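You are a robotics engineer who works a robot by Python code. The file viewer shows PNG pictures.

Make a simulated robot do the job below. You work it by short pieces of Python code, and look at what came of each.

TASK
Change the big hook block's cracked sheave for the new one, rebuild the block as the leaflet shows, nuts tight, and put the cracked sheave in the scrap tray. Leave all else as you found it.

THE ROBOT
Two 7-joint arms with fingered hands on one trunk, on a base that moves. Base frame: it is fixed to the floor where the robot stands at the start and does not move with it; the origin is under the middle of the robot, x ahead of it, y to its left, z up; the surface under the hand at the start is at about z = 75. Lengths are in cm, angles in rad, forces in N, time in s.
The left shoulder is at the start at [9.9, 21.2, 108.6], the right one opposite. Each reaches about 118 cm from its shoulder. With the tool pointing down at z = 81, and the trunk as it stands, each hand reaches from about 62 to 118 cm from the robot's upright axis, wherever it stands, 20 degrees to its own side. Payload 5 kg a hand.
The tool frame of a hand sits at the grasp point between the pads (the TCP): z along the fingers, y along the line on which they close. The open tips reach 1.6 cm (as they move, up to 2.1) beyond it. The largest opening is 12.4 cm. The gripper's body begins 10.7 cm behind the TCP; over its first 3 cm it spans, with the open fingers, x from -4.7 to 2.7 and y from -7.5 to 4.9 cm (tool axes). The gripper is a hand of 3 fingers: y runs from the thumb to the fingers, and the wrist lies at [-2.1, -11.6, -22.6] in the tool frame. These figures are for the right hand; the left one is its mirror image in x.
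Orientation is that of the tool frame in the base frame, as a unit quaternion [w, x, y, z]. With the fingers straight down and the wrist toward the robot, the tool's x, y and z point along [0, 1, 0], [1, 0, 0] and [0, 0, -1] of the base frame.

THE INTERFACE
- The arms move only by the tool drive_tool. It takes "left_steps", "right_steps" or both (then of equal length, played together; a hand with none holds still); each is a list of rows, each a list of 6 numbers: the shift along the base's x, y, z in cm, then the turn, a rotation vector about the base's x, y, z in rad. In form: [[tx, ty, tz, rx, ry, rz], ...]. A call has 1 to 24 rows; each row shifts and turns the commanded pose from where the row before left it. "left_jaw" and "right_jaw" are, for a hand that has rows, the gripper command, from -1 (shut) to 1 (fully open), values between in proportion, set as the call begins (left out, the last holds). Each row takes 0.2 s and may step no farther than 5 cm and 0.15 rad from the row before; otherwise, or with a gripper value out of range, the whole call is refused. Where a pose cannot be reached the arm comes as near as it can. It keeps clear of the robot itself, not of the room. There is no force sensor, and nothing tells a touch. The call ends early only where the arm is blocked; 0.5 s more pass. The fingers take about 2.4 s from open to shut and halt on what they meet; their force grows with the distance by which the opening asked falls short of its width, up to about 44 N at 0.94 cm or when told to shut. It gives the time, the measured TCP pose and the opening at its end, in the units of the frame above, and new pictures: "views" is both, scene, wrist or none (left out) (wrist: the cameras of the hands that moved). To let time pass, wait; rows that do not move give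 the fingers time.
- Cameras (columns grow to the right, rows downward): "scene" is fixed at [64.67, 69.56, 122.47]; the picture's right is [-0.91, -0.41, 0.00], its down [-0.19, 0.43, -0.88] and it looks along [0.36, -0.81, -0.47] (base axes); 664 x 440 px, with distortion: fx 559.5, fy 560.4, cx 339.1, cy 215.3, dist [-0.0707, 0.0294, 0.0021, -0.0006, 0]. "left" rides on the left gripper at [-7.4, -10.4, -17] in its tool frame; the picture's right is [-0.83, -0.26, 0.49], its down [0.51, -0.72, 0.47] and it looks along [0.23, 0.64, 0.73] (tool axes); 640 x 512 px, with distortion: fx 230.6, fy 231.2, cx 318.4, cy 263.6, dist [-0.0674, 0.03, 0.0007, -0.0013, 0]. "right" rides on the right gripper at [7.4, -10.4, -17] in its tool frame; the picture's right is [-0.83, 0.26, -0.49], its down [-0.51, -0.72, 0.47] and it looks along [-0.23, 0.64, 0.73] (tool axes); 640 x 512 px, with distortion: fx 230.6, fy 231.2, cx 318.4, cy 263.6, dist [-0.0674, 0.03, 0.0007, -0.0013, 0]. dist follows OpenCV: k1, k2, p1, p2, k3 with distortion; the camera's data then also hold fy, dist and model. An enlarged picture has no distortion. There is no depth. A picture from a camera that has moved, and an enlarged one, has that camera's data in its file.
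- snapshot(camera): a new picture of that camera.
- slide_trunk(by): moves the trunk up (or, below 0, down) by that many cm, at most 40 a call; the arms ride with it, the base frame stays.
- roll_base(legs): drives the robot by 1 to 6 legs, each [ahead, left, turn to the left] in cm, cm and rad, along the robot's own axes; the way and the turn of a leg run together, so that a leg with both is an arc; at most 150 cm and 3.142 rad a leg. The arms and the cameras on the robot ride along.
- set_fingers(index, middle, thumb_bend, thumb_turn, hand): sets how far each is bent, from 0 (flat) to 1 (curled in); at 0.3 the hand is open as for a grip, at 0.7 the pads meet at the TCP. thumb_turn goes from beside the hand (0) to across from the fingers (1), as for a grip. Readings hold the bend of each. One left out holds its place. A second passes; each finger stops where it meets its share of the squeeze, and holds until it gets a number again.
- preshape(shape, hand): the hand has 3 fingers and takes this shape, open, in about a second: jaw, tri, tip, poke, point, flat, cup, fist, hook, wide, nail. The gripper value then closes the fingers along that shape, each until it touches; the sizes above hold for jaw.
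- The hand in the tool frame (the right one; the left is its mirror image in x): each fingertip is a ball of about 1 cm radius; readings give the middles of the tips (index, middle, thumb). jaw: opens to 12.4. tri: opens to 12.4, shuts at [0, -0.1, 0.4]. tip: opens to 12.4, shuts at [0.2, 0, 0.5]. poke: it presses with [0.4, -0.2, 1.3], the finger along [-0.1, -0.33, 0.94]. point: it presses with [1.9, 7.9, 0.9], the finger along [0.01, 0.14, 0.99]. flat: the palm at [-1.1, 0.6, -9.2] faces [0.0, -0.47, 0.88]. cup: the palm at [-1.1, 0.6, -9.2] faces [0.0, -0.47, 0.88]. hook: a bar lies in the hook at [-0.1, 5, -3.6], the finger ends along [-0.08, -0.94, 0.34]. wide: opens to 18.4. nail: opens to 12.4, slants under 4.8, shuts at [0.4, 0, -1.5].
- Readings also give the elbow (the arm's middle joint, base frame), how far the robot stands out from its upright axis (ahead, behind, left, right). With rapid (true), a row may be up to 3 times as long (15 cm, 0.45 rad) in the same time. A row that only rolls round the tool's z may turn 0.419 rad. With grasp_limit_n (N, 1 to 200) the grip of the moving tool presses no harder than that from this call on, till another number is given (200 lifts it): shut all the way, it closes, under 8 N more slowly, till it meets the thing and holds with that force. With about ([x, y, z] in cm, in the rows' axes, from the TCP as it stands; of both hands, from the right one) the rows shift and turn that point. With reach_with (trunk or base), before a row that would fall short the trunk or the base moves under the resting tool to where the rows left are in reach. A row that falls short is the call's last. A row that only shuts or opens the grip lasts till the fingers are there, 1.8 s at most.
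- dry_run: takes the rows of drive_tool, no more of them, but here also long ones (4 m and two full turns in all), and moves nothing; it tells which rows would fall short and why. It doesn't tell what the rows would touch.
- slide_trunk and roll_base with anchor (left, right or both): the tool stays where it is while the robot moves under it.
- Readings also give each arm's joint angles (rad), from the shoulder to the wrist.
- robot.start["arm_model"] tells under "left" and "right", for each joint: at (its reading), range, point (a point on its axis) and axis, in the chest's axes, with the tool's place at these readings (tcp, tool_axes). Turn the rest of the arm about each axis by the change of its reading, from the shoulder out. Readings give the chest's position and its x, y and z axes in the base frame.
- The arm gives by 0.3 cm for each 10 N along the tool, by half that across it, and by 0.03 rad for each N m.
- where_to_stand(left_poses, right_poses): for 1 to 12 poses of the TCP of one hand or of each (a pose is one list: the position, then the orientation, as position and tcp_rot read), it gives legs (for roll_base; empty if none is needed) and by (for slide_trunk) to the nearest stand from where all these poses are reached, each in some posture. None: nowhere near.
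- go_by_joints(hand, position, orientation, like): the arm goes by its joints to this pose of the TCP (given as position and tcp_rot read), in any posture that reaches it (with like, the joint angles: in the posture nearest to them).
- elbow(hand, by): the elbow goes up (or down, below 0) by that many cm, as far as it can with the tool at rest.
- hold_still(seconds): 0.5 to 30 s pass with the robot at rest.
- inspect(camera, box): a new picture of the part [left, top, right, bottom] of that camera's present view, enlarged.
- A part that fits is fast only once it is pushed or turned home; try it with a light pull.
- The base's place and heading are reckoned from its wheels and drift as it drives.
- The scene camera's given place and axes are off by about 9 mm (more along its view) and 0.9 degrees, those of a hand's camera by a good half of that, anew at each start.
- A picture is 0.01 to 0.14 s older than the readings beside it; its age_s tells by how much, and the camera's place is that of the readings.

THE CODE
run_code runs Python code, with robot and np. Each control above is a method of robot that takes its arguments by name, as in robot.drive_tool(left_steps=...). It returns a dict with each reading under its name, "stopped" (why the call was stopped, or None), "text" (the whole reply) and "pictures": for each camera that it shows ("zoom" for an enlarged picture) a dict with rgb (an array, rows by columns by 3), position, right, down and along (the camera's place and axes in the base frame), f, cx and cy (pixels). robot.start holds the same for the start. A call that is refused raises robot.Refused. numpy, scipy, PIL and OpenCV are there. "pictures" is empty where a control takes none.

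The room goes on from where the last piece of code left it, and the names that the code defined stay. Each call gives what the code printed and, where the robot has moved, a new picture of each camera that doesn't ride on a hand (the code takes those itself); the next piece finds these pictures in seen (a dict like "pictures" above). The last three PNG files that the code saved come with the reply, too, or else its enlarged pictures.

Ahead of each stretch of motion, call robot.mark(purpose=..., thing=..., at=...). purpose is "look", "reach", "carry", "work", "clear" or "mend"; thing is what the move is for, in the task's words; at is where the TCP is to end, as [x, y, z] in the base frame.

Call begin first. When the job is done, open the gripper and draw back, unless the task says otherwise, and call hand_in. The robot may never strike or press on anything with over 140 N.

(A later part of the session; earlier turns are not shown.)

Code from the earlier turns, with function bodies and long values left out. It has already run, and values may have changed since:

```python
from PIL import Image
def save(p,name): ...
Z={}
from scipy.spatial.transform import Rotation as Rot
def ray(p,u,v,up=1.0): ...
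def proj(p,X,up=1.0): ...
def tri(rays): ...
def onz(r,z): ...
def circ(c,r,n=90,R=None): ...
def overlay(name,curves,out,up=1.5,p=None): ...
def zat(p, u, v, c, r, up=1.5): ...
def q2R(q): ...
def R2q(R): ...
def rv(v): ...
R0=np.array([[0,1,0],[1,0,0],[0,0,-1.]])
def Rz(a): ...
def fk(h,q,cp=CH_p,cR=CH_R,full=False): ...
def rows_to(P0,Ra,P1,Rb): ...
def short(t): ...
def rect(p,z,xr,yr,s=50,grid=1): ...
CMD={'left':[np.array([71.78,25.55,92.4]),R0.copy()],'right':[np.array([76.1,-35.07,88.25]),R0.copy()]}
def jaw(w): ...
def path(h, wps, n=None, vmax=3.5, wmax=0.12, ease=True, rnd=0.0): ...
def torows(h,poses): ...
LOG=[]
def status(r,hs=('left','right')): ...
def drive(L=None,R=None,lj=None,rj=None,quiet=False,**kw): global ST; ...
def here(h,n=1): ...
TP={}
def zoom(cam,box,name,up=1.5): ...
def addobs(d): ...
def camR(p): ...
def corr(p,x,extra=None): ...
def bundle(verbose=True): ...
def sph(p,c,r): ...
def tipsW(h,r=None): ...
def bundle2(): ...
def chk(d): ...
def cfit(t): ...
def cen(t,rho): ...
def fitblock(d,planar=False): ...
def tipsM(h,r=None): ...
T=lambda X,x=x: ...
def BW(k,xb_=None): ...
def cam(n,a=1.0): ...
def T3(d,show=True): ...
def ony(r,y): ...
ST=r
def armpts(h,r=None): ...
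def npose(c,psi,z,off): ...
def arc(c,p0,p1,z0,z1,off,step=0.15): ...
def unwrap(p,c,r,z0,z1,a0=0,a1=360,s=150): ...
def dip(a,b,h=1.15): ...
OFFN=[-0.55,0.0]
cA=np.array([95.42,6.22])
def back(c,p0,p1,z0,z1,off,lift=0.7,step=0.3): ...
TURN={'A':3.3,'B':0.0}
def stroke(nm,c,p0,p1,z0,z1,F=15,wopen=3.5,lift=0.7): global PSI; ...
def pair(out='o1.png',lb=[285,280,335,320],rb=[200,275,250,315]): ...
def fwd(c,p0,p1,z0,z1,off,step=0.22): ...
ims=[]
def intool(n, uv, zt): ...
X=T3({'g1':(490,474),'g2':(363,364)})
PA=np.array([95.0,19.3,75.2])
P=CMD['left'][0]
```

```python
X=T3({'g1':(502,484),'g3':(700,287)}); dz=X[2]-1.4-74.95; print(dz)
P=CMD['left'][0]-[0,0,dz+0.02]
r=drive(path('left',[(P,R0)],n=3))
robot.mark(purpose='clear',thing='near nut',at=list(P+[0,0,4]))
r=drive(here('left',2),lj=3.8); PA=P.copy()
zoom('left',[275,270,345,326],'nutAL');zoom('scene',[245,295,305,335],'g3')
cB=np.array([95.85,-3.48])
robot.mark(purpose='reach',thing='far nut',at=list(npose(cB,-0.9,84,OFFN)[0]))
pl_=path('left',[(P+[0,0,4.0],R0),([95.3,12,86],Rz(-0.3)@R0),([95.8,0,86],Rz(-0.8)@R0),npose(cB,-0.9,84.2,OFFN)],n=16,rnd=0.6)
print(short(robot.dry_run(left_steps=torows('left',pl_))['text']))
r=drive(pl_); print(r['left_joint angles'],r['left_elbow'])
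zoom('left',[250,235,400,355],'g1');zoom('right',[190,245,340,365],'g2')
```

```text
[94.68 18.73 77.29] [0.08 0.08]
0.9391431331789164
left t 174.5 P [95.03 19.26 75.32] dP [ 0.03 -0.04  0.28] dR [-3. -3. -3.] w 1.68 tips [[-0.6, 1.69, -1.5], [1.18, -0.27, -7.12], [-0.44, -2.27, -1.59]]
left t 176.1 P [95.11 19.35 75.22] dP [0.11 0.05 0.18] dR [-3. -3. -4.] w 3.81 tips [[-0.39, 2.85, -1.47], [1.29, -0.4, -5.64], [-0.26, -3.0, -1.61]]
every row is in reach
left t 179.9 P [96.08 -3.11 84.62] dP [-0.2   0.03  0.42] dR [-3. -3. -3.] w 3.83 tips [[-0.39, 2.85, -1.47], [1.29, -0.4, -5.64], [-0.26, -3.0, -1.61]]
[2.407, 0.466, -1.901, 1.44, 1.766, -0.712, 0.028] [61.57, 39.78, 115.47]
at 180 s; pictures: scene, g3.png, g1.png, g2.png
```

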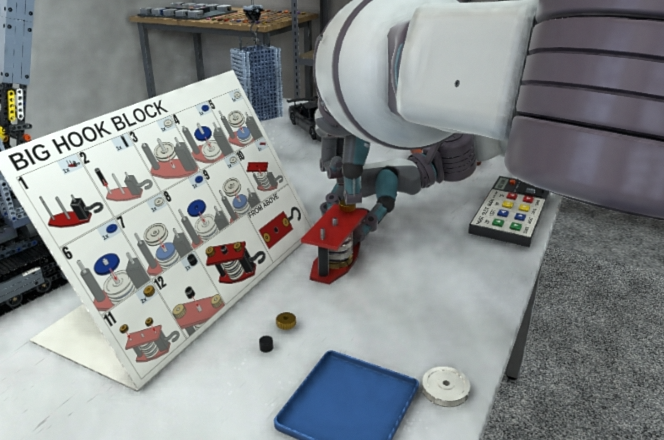

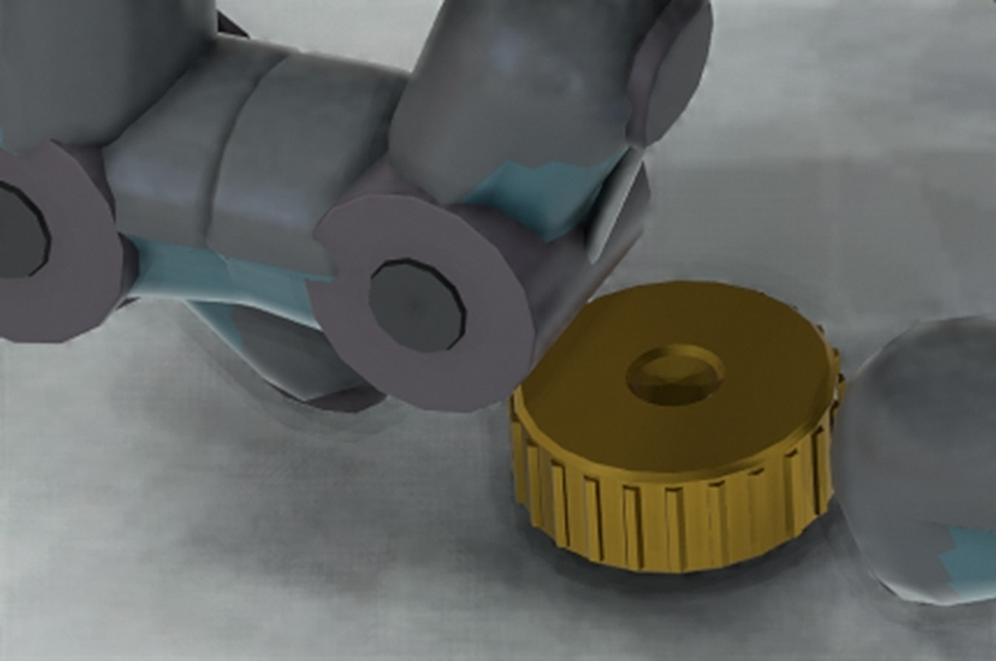

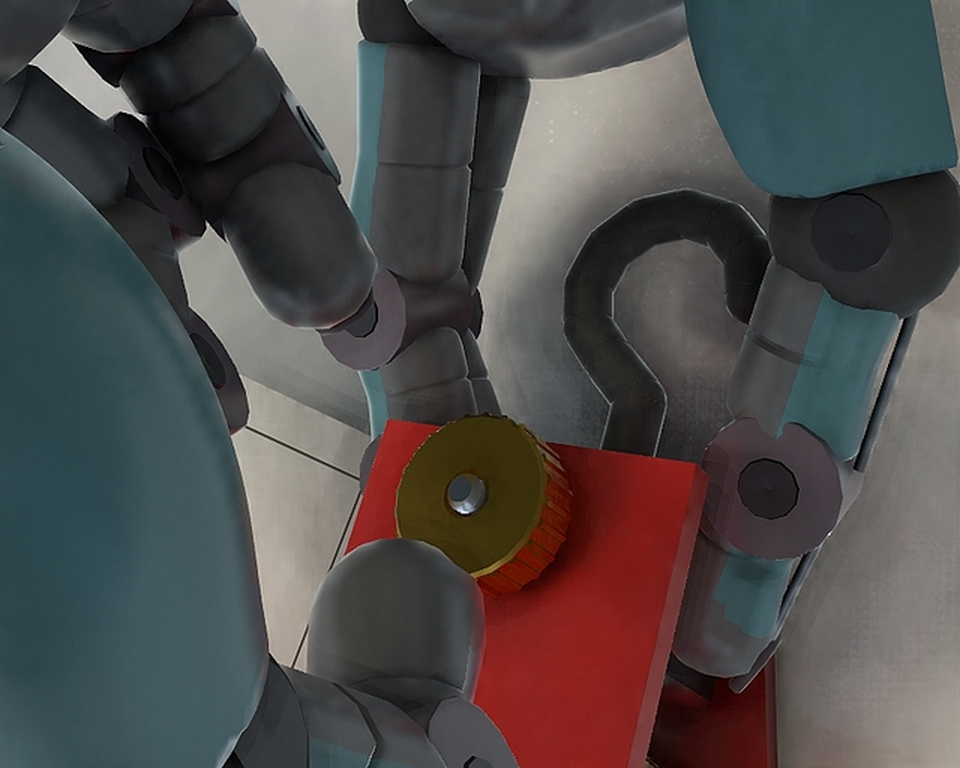

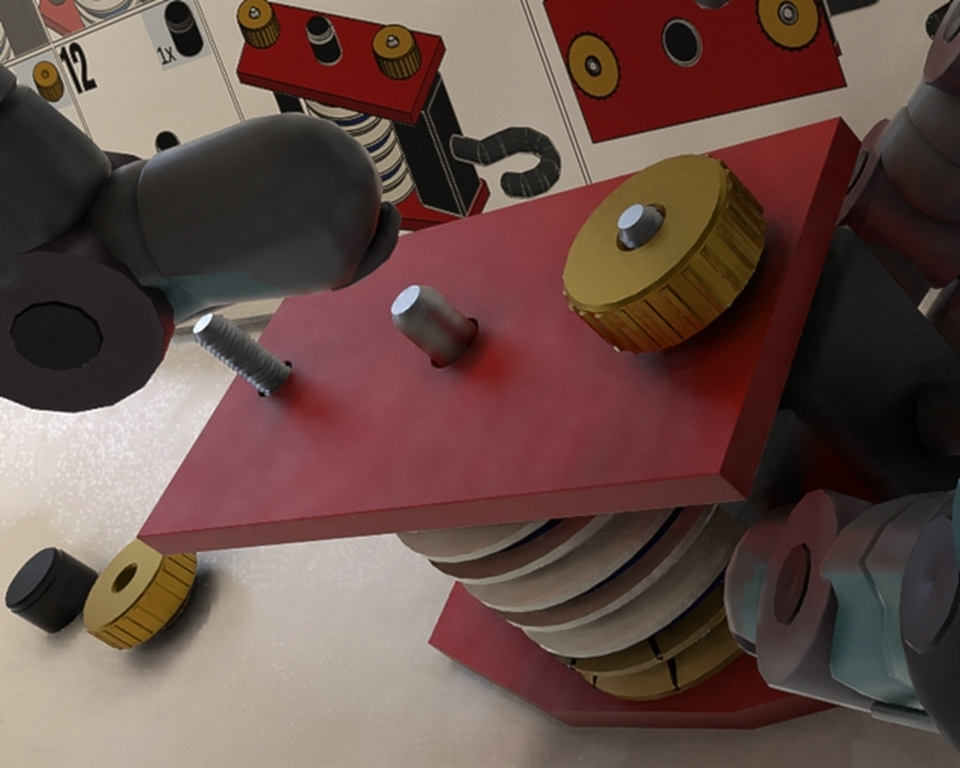

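```python
CMD['left'][0]=CMD['left'][0]+[-0.03,0,0.23]; CMD['left'][1]=rv([-0.003,-0.003,-0.003])@CMD['left'][1]
sB=T3({'g1':(461,489),'g2':(631,217)}); print(onz(ray(cam('g1'),461,489,1.5),83.29),onz(ray(cam('g2'),631,217,1.5),83.29),onz(ray(cam('g2'),204,325,1.5),83.29))
for p1 in (2.4,-2.8):
    rows=torows('left',[npose(cB,-0.9,82,OFFN)]+arc(cB,-0.9,p1,82,82,OFFN,0.2))
    print(short(robot.dry_run(left_steps=rows)['text']))
```

```text
[95.91 -3.44 83.01] [0.05 0.05]
[95.68 -3.36 83.29] [95.67 -3.81 83.29] [95.32  5.6  83.29]
every row is in reach
every row is in reach
at 180 s; pictures: scene
```

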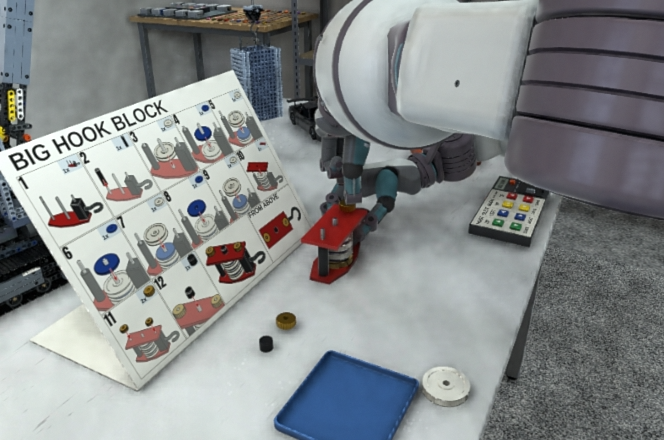

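```python
cB=np.array([95.82,-3.43])
r=drive(path('left',[npose(cB,-0.9,83.2,OFFN),npose(cB,-0.9,81.65,OFFN)],n=4))
robot.mark(purpose='work',thing='unscrew the far nut',at=list(npose(cB,2.2,82.0,OFFN)[0]))
r=drive(here('left',2),lj=0,grasp_limit_n=35)
im0=pair(rb=[265,255,325,303])
r=drive(arc(cB,-0.9,0.6,81.65,81.75,OFFN)+fwd(cB,0.6,2.2,81.75,81.95,OFFN),rapid=True); PSI=2.2; TURN['B']=3.1; status(r,['right']); print(r['left_joint angles'])
Image.fromarray(np.vstack([im0,pair(rb=[265,255,325,303])])).save('o1.png')
```

```text
left t 181.2 P [96.27 -3.17 81.65] dP [ 0.02 -0.08  0.  ] dR [ 4.  1. -3.] w 3.83 tips [[-0.39, 2.85, -1.47], [1.29, -0.4, -5.64], [-0.26, -3.0, -1.61]]
left t 183.1 P [96.22 -3.   81.69] dP [-0.03  0.09  0.04] dR [ 5.  4. -0.] w 1.72 tips [[-0.58, 1.83, -1.45], [1.27, -0.34, -6.69], [-0.39, -2.11, -1.67]]
left t 187.6 P [95.17 -3.77 81.92] dP [-0.21 -0.02 -0.03] dR [-3. -3.  4.] w 1.55 tips [[-0.62, 1.66, -1.44], [1.27, -0.08, -7.06], [-0.21, -2.07, -1.59]]
right t 187.6 P [96.09 -3.72 78.36] dP [0.23 0.19 0.21] dR [ 0. -1. -5.] w 2.21 tips [[0.81, 2.01, 0.58], [-1.51, 2.14, 0.53], [0.07, -2.38, 0.35]]
[2.286, -0.134, -1.988, 0.627, 1.817, -2.018, 2.889]
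at 188 s; pictures: scene, o1.png
```

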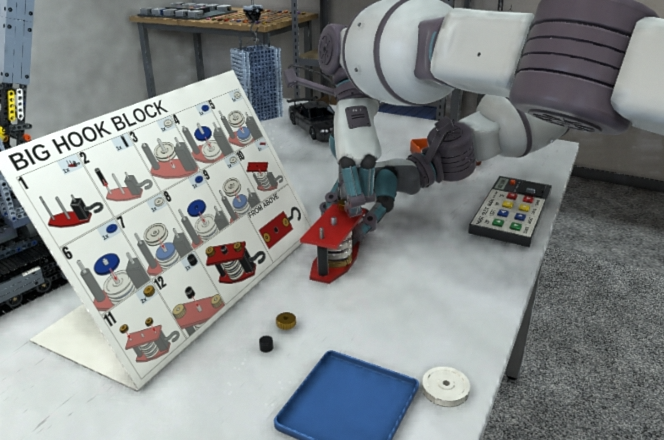

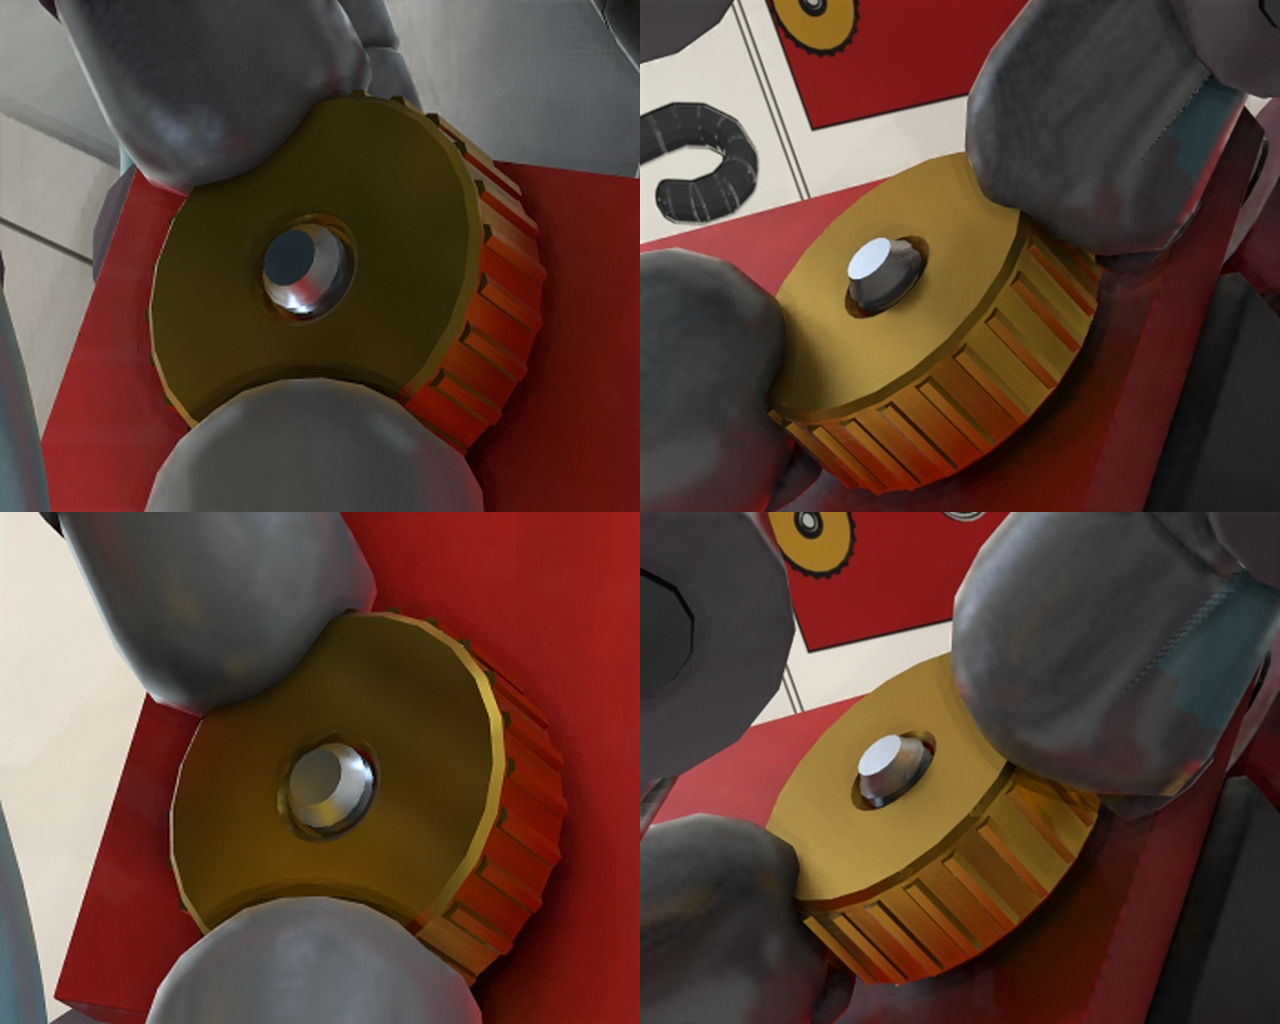

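```python
ims=[]
for k in range(5):
    z=82.0+0.06*k
    r=stroke('B',cB,-2.55,2.1,z,z+0.08); 
    if k in(1,3,4): ims.append(pair(rb=[260,250,320,298]))
Image.fromarray(np.vstack(ims)).save('o1.png'); print(TURN['B']/2/np.pi); status(r,['right'])
```

```text
left t 199.0 P [95.18 -3.6  82.25] dP [-0.17  0.11  0.17] dR [-8. -8.  1.] w 1.86 tips [[-0.4, 1.75, -1.54], [1.17, -0.27, -7.09], [-0.33, -2.16, -1.65]]
left t 209.9 P [95.15 -3.63 82.28] dP [-0.2   0.08  0.14] dR [-2. -9. -3.] w 1.74 tips [[-0.51, 1.84, -1.52], [1.13, -0.28, -7.1], [-0.23, -2.09, -1.74]]
left t 221.3 P [95.13 -3.68 82.29] dP [-0.22  0.03  0.09] dR [-0. -6. -1.] w 1.81 tips [[-0.44, 1.75, -1.37], [1.16, -0.27, -7.1], [-0.27, -2.11, -1.75]]
left t 233.0 P [95.2  -3.65 82.29] dP [-0.15  0.06  0.03] dR [-3. -5.  3.] w 1.87 tips [[-0.49, 1.78, -1.43], [1.2, -0.21, -7.08], [-0.28, -2.17, -1.69]]
left t 244.4 P [95.12 -3.66 81.99] dP [-0.23  0.05 -0.33] dR [-4. -7.  1.] w 1.95 tips [[-0.52, 1.8, -1.57], [1.19, -0.13, -7.1], [-0.37, -2.13, -1.76]]
4.193732750471442
right t 244.4 P [95.98 -3.84 78.45] dP [0.12 0.07 0.3 ] dR [-2. -2. -0.] w 2.14 tips [[0.66, 2.02, 0.53], [-1.5, 2.06, 0.52], [0.02, -2.33, 0.41]]
at 244 s; pictures: scene, o1.png
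```

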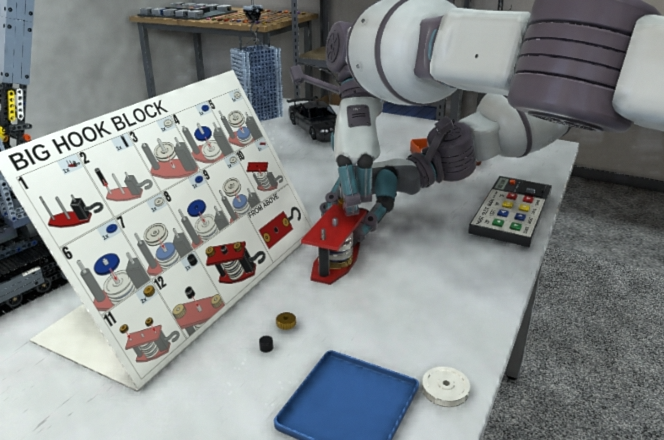

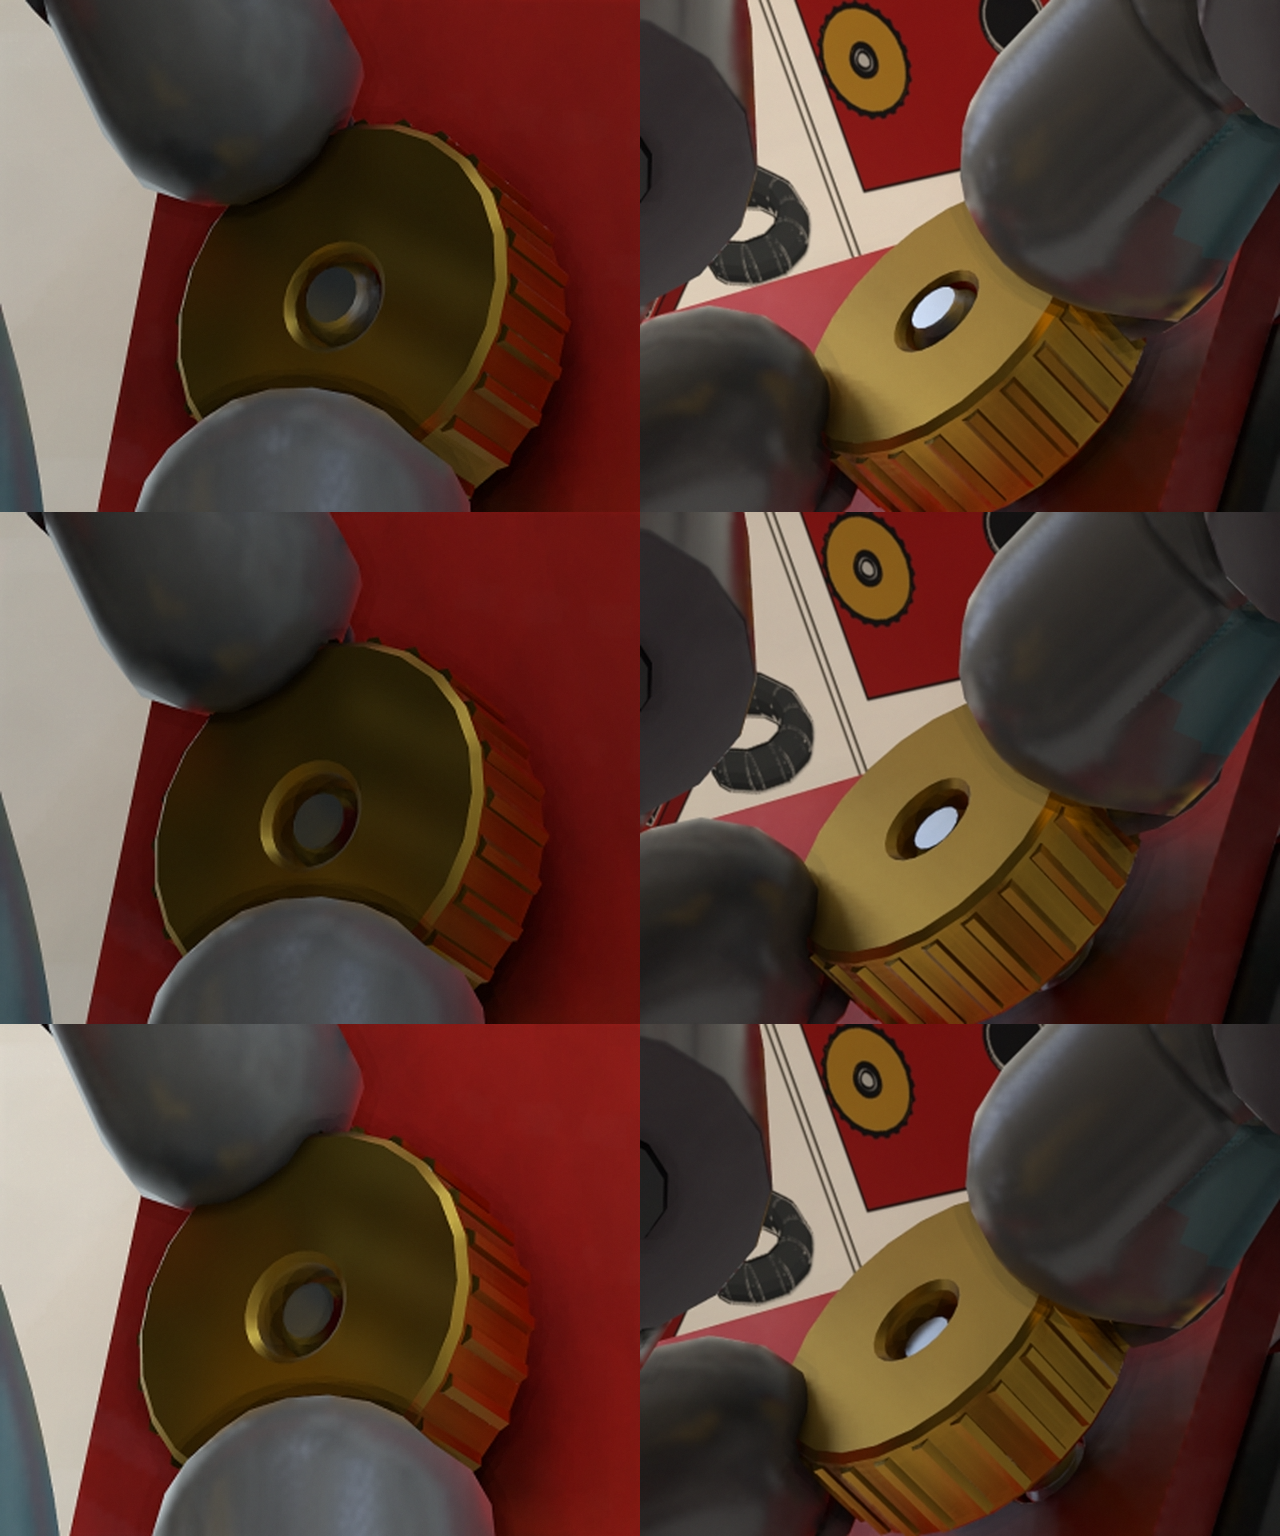

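```python
for c,r_ in LOG[-34:]:
    print(r_['t'],np.array(r_['left_position'])-c['left'][0],np.round(Rot.from_matrix(q2R(r_['left_tcp_rot'])@c['left'][1].T).as_rotvec()*1000),'cmdz %.2f'%c['left'][0][2],r_['left_grip_width'],r_['left_joint angles'],r_['chest position'])
print(ST['text'][:1500])
```

```text
103.1 [-0.04  0.16  0.06] [-1.  4. -3.] cmdz 81.85 3.56 [2.318, 0.621, -1.868, 1.459, 1.831, -0.721, -0.213] [16.08, 0.14, 110.55]
108.2 [-0.07 -0.02  0.35] [ 3. -3. -3.] cmdz 82.15 1.72 [2.314, 0.082, -1.976, 0.881, 1.78, -1.981, 2.923] [16.2, -0.0, 110.4]
112.3 [-0.01 -0.02  0.18] [-1. -4. -1.] cmdz 81.85 3.57 [2.306, 0.621, -1.861, 1.463, 1.812, -0.719, -0.204] [16.09, 0.04, 110.77]
116.9 [-0.03  0.07  0.25] [6. 2. 4.] cmdz 82.15 1.63 [2.299, 0.077, -1.977, 0.866, 1.778, -1.981, 2.918] [15.99, 0.01, 111.0]
122.0 [ 0.02  0.09 -0.02] [-5. -2. -2.] cmdz 82.20 3.56 [2.121, 0.246, -1.504, 0.726, 2.103, -1.758, -1.874] [16.02, 0.07, 110.46]
128.3 [-0.1   0.13  0.21] [ 5. -3. -0.] cmdz 82.35 1.7 [2.307, 0.106, -1.955, 0.951, 1.693, -1.96, 2.831] [16.07, 0.1, 111.01]
128.9 [-0.06  0.07  0.08] [1. 3. 3.] cmdz 82.35 1.75 [2.32, 0.072, -2.011, 0.871, 1.812, -1.965, 2.915] [16.05, -0.0, 110.81]
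134.0 [-0.08  0.05  0.07] [-14.  -2.  -2.] cmdz 82.20 3.66 [2.124, 0.246, -1.517, 0.724, 2.119, -1.754, -1.878] [16.14, 0.13, 110.63]
140.3 [-0.07  0.09  0.29] [0. 0. 2.] cmdz 82.35 1.67 [2.327, 0.106, -1.97, 0.955, 1.716, -1.957, 2.829] [16.09, 0.16, 110.61]
141.0 [-0.06  0.05  0.32] [-1. -3.  3.] cmdz 82.35 1.67 [2.309, 0.073, -2.005, 0.869, 1.805, -1.963, 2.915] [15.95, -0.03, 111.25]
146.4 [0.07 0.06 0.09] [-4.  2.  0.] cmdz 82.20 3.5 [2.131, 0.208, -1.531, 0.67, 2.103, -1.819, -1.974] [16.14, 0.01, 110.64]
152.7 [-0.04 -0.04  0.22] [2. 1. 4.] cmdz 82.35 1.66 [2.293, 0.08, -1.955, 0.867, 1.761, -1.988, 2.918] [16.04, -0.01, 110.94]
157.9 [ 0.01 -0.07  0.13] [-6. -4. -4.] cmdz 82.20 3.52 [2.136, 0.208, -1.557, 0.668, 2.121, -1.808, -1.988] [16.0, -0.08, 110.85]
163.8 [-0.09 -0.02  0.24] [ 3. -1. -5.] cmdz 82.35 1.74 [2.309, 0.079, -1.981, 0.874, 1.782, -1.977, 2.915] [16.04, -0.06, 110.71]
167.1 [-0.11  0.01  0.16] [ 3. -6. -8.] cmdz 81.97 3.45 [2.48, 0.522, -2.098, 1.662, 1.108, -0.934, 1.372] [15.9, -0.03, 111.26]
168.8 [-0.12  0.09  0.4 ] [-3. -3. -4.] cmdz 81.97 1.93 [2.478, 0.524, -2.096, 1.66, 1.11, -0.932, 1.375] [15.9, -0.02, 111.26]
170.6 [-0.05 -0.06  0.09] [-3. -3. -3.] cmdz 82.70 1.71 [2.485, 0.525, -2.087, 1.663, 1.119, -0.942, 1.368] [15.91, -0.02, 111.25]
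173.7 [-0.09 -0.01  0.25] [-3. -3. -4.] cmdz 76.00 1.67 [2.485, 0.723, -2.169, 1.707, 1.047, -0.819, 1.285] [16.44, 0.04, 109.26]
174.5 [ 0.03 -0.04  0.28] [-3. -3. -3.] cmdz 75.04 1.68 [2.47, 0.721, -2.168, 1.702, 1.031, -0.815, 1.292] [16.42, 0.04, 109.26]
176.1 [0.11 0.05 0.18] [-3. -3. -4.] cmdz 75.04 3.81 [2.468, 0.721, -2.168, 1.702, 1.03, -0.813, 1.293] [16.42, 0.03, 109.26]
179.9 [-0.2   0.03  0.42] [-3. -3. -3.] cmdz 84.20 3.83 [2.407, 0.466, -1.901, 1.44, 1.766, -0.712, 0.028] [16.42, -0.05, 109.02]
181.2 [ 0.02 -0.08  0.  ] [ 4.  1. -3.] cmdz 81.65 3.83 [2.351, 0.457, -1.911, 1.424, 1.731, -0.681, 0.03] [16.1, 0.01, 110.11]
183.1 [-0.03  0.09  0.04] [ 5.  4. -0.] cmdz 81.65 1.72 [2.351, 0.456, -1.911, 1.421, 1.733, -0.686, 0.028] [16.1, 0.01, 110.11]
187.6 [-0.21 -0.02 -0.03] [-3. -3.  4.] cmdz 81.95 1.55 [2.286, -0.134, -1.988, 0.627, 1.817, -2.018, 2.889] [16.31, -0.02, 109.58]
193.0 [ 0.06  0.06 -0.14] [-6. -3. -4.] cmdz 82.00 3.62 [2.138, -0.01, -1.494, 0.445, 2.049, -1.854, -2.025] [16.18, -0.02, 109.85]
199.0 [-0.17  0.11  0.17] [-8. -8.  1.] cmdz 82.08 1.86 [2.265, -0.101, -1.913, 0.693, 1.7, -2.014, 2.833] [16.08, 0.04, 110.33]
204.1 [-0.03 -0.03 -0.13] [-13.  -2.   3.] cmdz 82.06 3.62 [2.135, -0.012, -1.504, 0.438, 2.061, -1.848, -2.028] [16.13, 0.07, 110.15]
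209.9 [-0.2   0.08  0.14] [-2. -9. -3.] cmdz 82.14 1.74 [2.246, -0.099, -1.89, 0.693, 1.667, -2.018, 2.833] [16.03, -0.06, 110.87]
215.0 [-0.14 -0.02 -0.19] [-8. -7. -4.] cmdz 82.12 3.62 [2.114, -0.019, -1.484, 0.426, 2.028, -1.847, -2.044] [15.93, -0.09, 111.08]
221.3 [-0.22  0.03  0.09] [-0. -6. -1.] cmdz 82.20 1.81 [2.236, -0.106, -1.899, 0.679, 1.667, -2.014, 2.826] [15.81, -0.02, 111.38]
226.6 [-0.11 -0.   -0.1 ] [-4. -3. -2.] cmdz 82.18 3.6 [2.128, -0.016, -1.515, 0.433, 2.061, -1.845, -2.035] [16.16, 0.09, 110.65]
233.0 [-0.15  0.06  0.03] [-3. -5.  3.] cmdz 82.26 1.87 [2.25, -0.103, -1.901, 0.686, 1.681, -2.018, 2.829] [16.03, 0.1, 110.85]
238.2 [-0.23  0.07 -0.18] [-5. -4.  4.] cmdz 82.24 3.58 [2.124, -0.01, -1.499, 0.445, 2.049, -1.843, -2.023] [15.99, 0.13, 110.47]
244.4 [-0.23  0.05 -0.33] [-4. -7.  1.] cmdz 82.32 1.95 [2.262, -0.103, -1.925, 0.696, 1.707, -2.007, 2.834] [16.15, -0.01, 110.6]
t: 244.4
left_position: [95.12, -3.66, 81.99]
left_tcp_rot: [0.003, -0.262, 0.965, -0.003]
left_grip_width: 1.95
left_shape: nail
left_bend: [0.73, 1.0, 0.5, 1.0]
left_fingertips: [[-0.52, 1.8, -1.57], [1.19, -0.13, -7.1], [-0.37, -2.13, -1.76]]
left_joint angles: [2.262, -0.103, -1.925, 0.696, 1.707, -2.007, 2.834]
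left_elbow: [64.84, 13.15, 111.28]
right_position: [95.98, -3.84, 78.45]
right_tcp_rot: [-0.38, 0.593, 0.602, 0.376]
right_grip_width: 2.14
right_shape: jaw
right_bend: [0.64, 0.63, 0.62, 1.0]
right_fingertips: [[0.66, 2.02, 0.53], [-1.5, 2.06, 0.52], [0.02, -2.33, 0.41]]
right_joint angles: [-1.155, 2.356, 1.381, 1.545, 2.88, -0.086, -0.194]
right_elbow: [53.35, -52.49, 100.81]
left joints allow a turn about the tool's z of: [4.887, -0.349]
trunk travel left (down, up): [-28.5, 27.9]
robot x, y, heading: [7.44, -0.12, 0.0]
stands out: [101.4, 29.6, 28.4, 61.3]
chest position: [16.15, -0.01, 110.6]
chest axes: [[0.8112, -0.0001, -0.5848], [0.0, 1.0, -0.0001], [0.5848, 0.0001, 0.8112]]
at 244 s; pictures: none, as the robot has not moved
```

```python
def settle(h,P,R,tol=0.12,ax=(1,1,1),**kw):
    # one small correction so that the measured pose comes to P
    e=(np.array(P)-np.array(ST[h+'_position']))*ax
    if np.abs(e).max()>tol:
        ps=[(CMD[h][0]+e,R)]
        return drive(ps if h=='left' else None,ps if h=='right' else None,**kw)
    return ST
robot.mark(purpose='reach',thing='far nut',at=list(npose(cB,-0.6,81.9,OFFN)[0]))
r=drive(here('left')+back(cB,2.1,-0.6,82.32,81.9,OFFN),lj=3.5,rapid=True)
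settle('left',*npose(cB,-0.6,81.9,OFFN),tol=0.17,ax=(0,0,1)); z=CMD['left'][0][2]
robot.mark(purpose='carry',thing='far nut',at=list(npose(cB,0,84.5,OFFN)[0]))
r=drive(here('left',2)+arc(cB,-0.6,0,z,z+0.05,OFFN)+[npose(cB,0,z+0.4,OFFN),npose(cB,0,z+0.8,OFFN)],lj=0,grasp_limit_n=12); PSI=0
zoom('left',[275,270,345,326],'g1');zoom('right',[235,235,325,307],'g2')
```

```text
left t 247.9 P [95.75 -2.83 81.59] dP [-0.38  0.15 -0.31] dR [10.  3. -3.] w 3.57 tips [[-0.35, 2.77, -1.39], [1.28, -0.49, -5.69], [-0.33, -2.93, -1.7]]
left t 248.5 P [95.88 -2.96 81.96] dP [-0.25  0.02 -0.25] dR [ 4.  0. -1.] w 3.57 tips [[-0.35, 2.77, -1.39], [1.28, -0.49, -5.69], [-0.33, -2.93, -1.7]]
left t 251.8 P [95.58 -2.72 82.64] dP [-0.24  0.16 -0.37] dR [0. 8. 3.] w 2.04 tips [[-0.43, 1.82, -1.5], [1.26, -0.47, -7.0], [-0.25, -2.11, -1.72]]
at 252 s; pictures: scene, g1.png, g2.png
```

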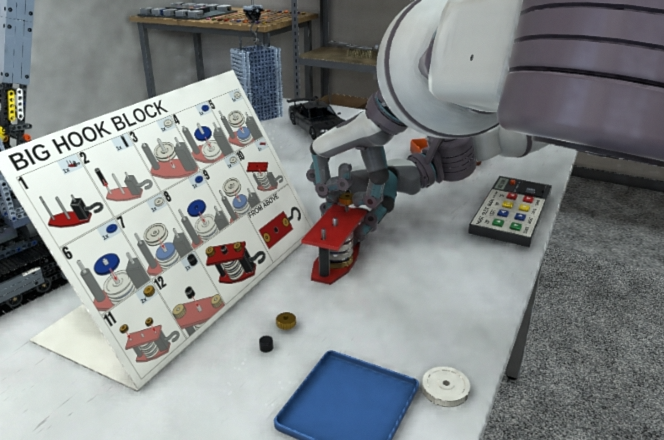

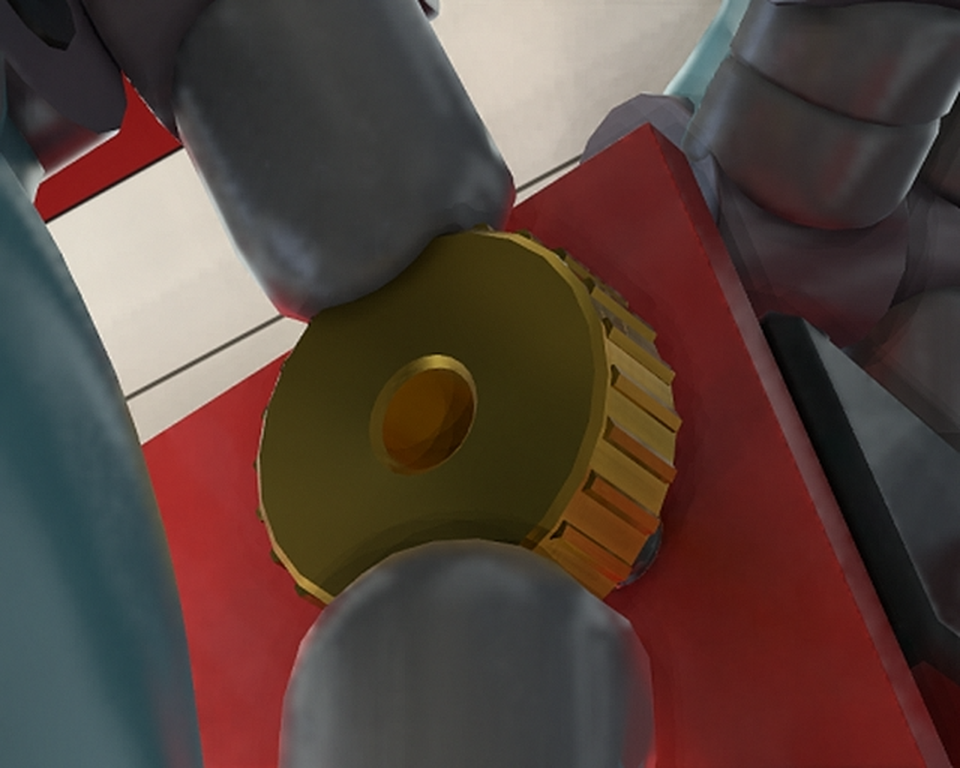

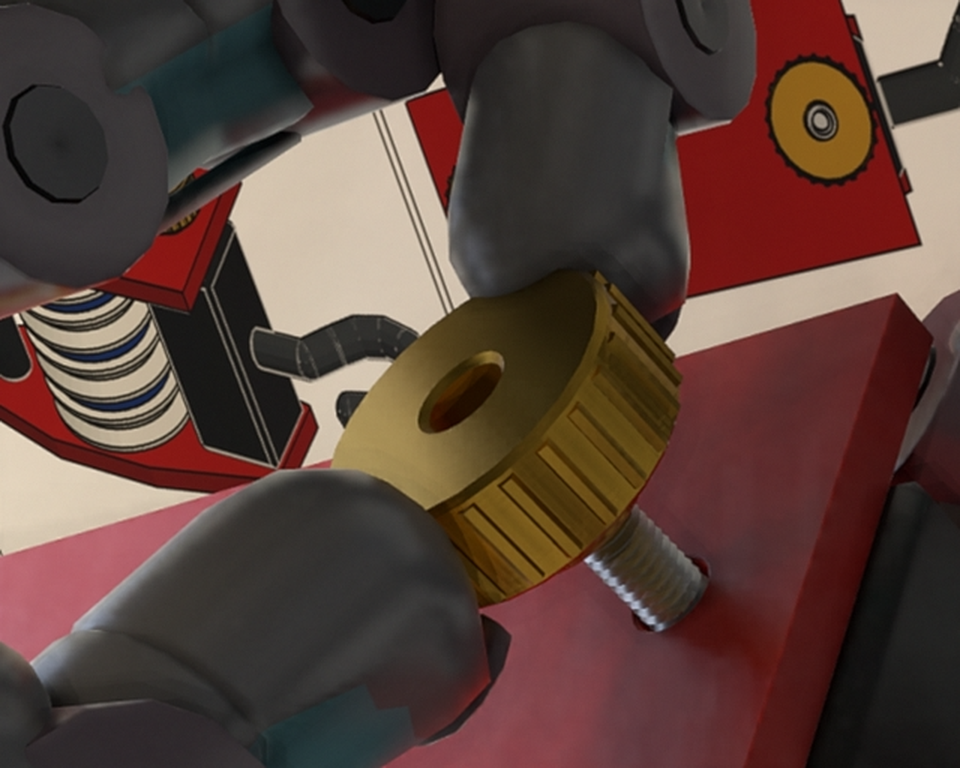

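```python
CMD['left'][0]=CMD['left'][0]+[-0.25,0.1,-0.28]
X=T3({'g1':(423,414),'g2':(461,391)}); print('nut top in tool',q2R(ST['left_tcp_rot']).T@(X-ST['left_position']))
PB=np.array([95.0,14.6,74.9])
robot.mark(purpose='carry',thing='far nut',at=list(PB))
P=CMD['left'][0]
r=drive(path('left',[(P+[0,0,2.6],R0),([95.2,9,85.6],R0),([95,14.6,81],R0),(PB+[0,0,1.0],R0)],n=14,rnd=0.5))
zoom('left',[275,270,345,326],'g1');zoom('scene',[270,280,330,320],'g3')
```

```text
[96.04 -3.05 84.04] [0.04 0.04]
nut top in tool [-0.34  0.45 -1.41]
left t 255.6 P [95.1  14.7  75.94] dP [0.1  0.1  0.04] dR [0. 8. 3.] w 2.04 tips [[-0.43, 1.82, -1.5], [1.26, -0.47, -7.0], [-0.25, -2.11, -1.72]]
at 256 s; pictures: scene, g1.png, g3.png
```

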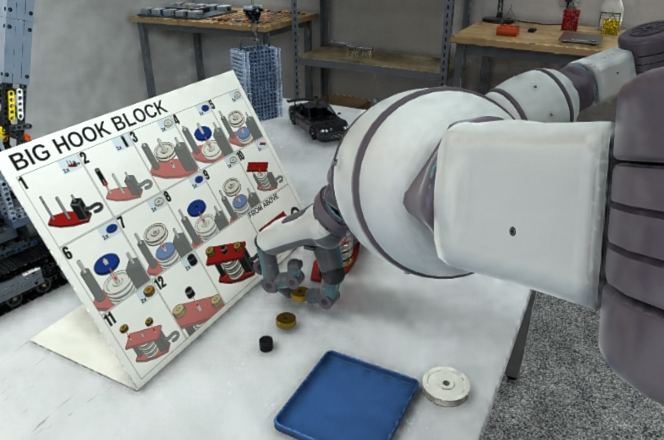

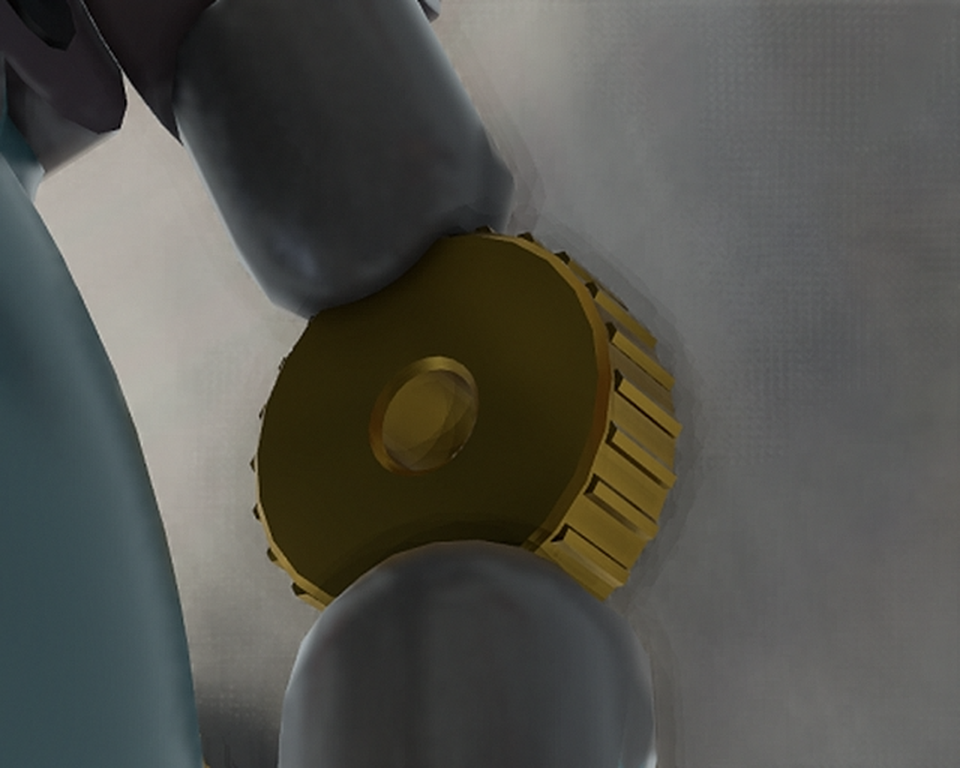

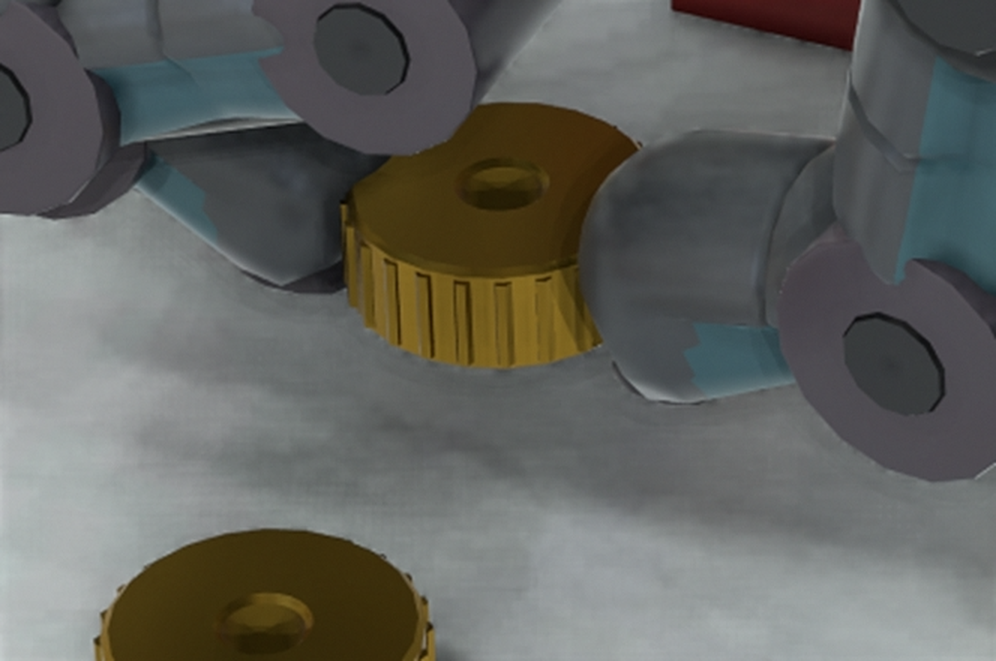

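```python
X=T3({'g1':(424,416),'g3':(503,184)}); dz=X[2]-1.4-74.95; print(dz)
P=CMD['left'][0]-[0,0,min(dz+0.02,1.05)]
r=drive(path('left',[(P,R0)],n=3))
robot.mark(purpose='clear',thing='far nut',at=list(P+[0,0,5]))
r=drive(here('left',2),lj=3.8); PB=P.copy()
zoom('left',[275,270,345,326],'nutBL')
robot.mark(purpose='reach',thing='top plate',at=[95.5,1.0,86.5])
RP=Rz(0.03)@R0
r=drive(path('left',[(P+[0,0,4.0],R0),([95.1,11,86],R0),([95.5,1.0,86.5],RP)],n=11,rnd=0.6))
r=robot.preshape(shape='jaw',hand='left'); ST=r
r=drive(here('left',1)+path('left',[([95.5,1.0,84.0],RP)],n=3),lj=7.2)
zoom('left',[240,250,440,410],'g1');zoom('right',[160,245,340,389],'g2');zoom('scene',[245,195,405,355],'g3')
```

```text
[95.2  14.14 77.61] [0.03 0.03]
1.2577751310700762
left t 257.2 P [95.06 14.64 74.77] dP [ 0.06  0.04 -0.08] dR [0. 8. 0.] w 2.04 tips [[-0.43, 1.82, -1.5], [1.26, -0.47, -7.0], [-0.25, -2.11, -1.72]]
left t 258.6 P [95.06 14.65 74.8 ] dP [ 0.06  0.05 -0.05] dR [0. 8. 3.] w 3.85 tips [[-0.45, 2.88, -1.48], [1.25, -0.39, -5.85], [-0.28, -3.0, -1.59]]
left t 261.3 P [95.64  1.08 86.44] dP [ 0.14  0.08 -0.06] dR [ 3.  0. -2.] w 3.85 tips [[-0.45, 2.88, -1.48], [1.3, -0.36, -5.66], [-0.28, -3.0, -1.59]]
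left t 264.8 P [95.64  0.95 83.9 ] dP [ 0.14 -0.05 -0.1 ] dR [ 3.  0. -2.] w 7.3 tips [[-0.9, 4.49, 0.55], [1.65, 4.42, 0.48], [0.08, -4.71, 0.47]]
at 265 s; pictures: scene, g1.png, g2.png, g3.png
```

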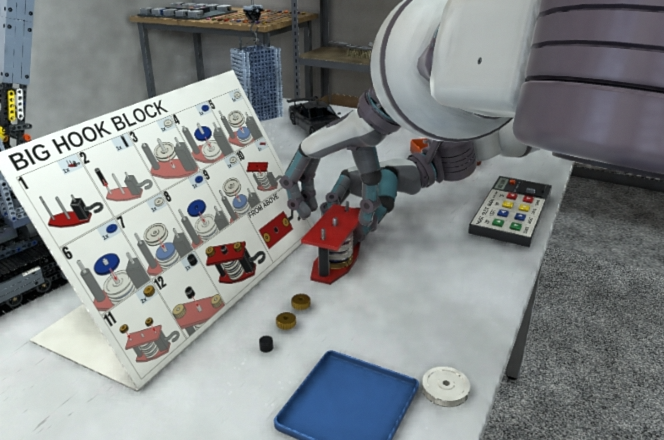

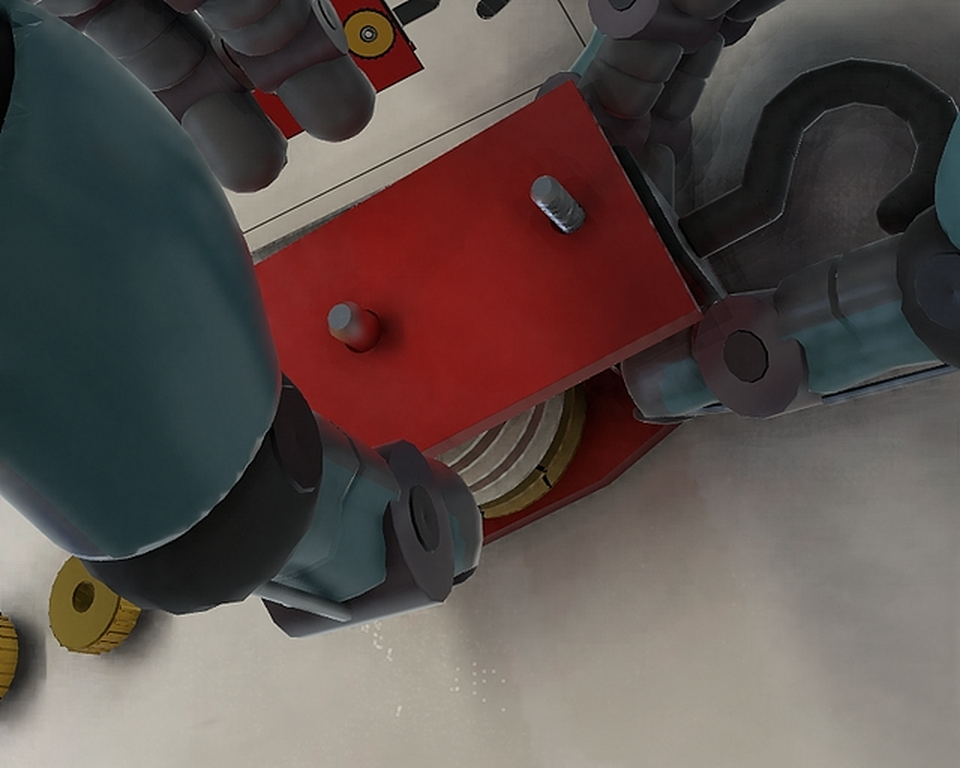

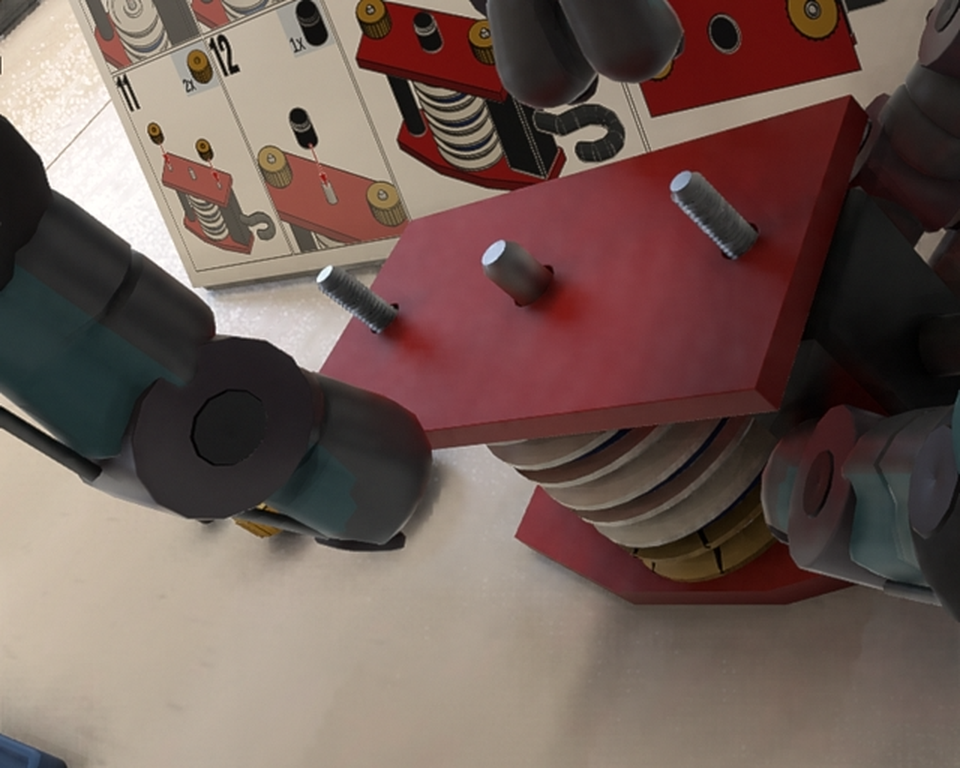

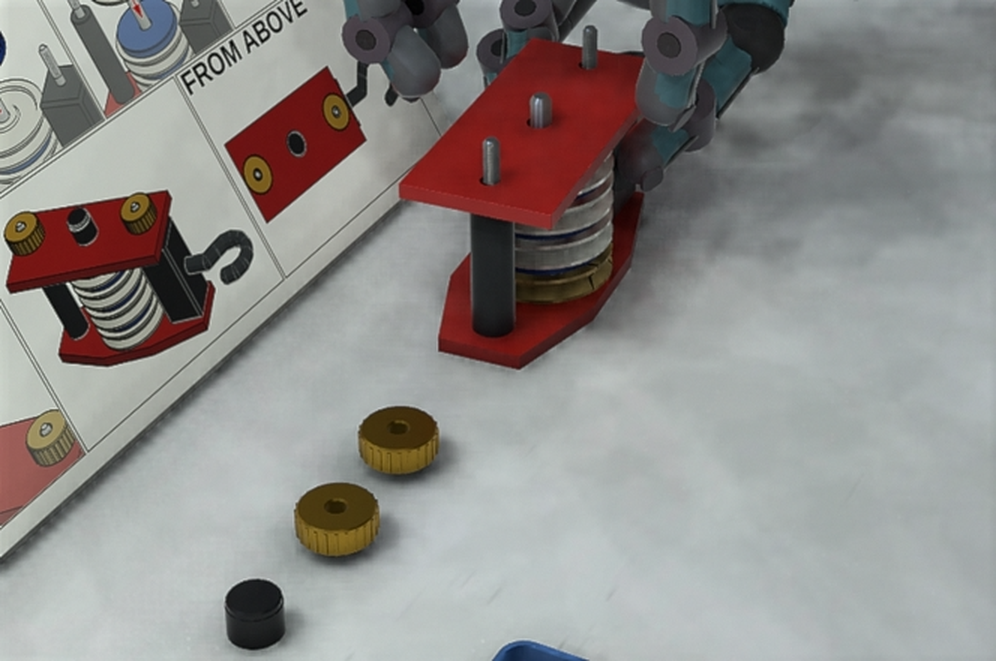

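```python
K={}
for k,d in {'studB':{'g1':(541,184),'g2':(681,180),'g3':(590,28)},'axle':{'g1':(340,314),'g2':(494,252),'g3':(540,96)},'studA':{'g2':(325,273),'g3':(491,140)},
 'tBn':{'g1':(694,308),'g2':(755,388)},'tBf':{'g1':(573,79),'g2':(850,96),'g3':(533,40)},'tAf':{'g2':(410,221),'g3':(400,182)},'nutB':{'g1':(83,596),'g3':(399,427)}}.items():
    print(k,end=' ');K[k]=T3(d); print('    scene only',[onz(ray(cam('g3'),*d['g3'],1.5),z) for z in {'studB':[83.29],'studA':[83.29],'axle':[82.8],'tBf':[81.66],'tAf':[81.66],'nutB':[76.35]}[k]] if 'g3' in d else '')
print('tAn',onz(ray(cam('g3'),550,213,1.5),81.66))
print('nutA',onz(ray(cam('g3'),337,506,1.5),76.35),'cap',onz(ray(cam('g3'),255,597,1.5),76.35))
```

```text
studB [95.84 -3.36 83.28] [0.09 0.08 0.04]
    scene only [array([95.84, -3.43, 83.29])]
axle [95.63  1.64 82.77] [0.09 0.08 0.06]
    scene only [array([95.66,  1.6 , 82.8 ])]
studA [95.46  6.14 83.28] [0.01 0.01]
    scene only [array([95.47,  6.13, 83.29])]
tBn [93.14 -4.7  81.46] [0.07 0.07]
    scene only 
tBf [98.8  -4.56 81.63] [0.07 0.06 0.02]
    scene only [array([98.8 , -4.55, 81.66])]
tAf [98.29  7.68 81.7 ] [0.04 0.04]
    scene only [array([98.38,  7.57, 81.66])]
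nutB [95.08 14.19 76.38] [0.06 0.06]
    scene only [array([95.18, 14.12, 76.35])]
tAn [92.64  7.36 81.66]
nutA [95.01 18.7  76.35] cap [95.13 23.59 76.35]
at 265 s; pictures: none, as the robot has not moved
```

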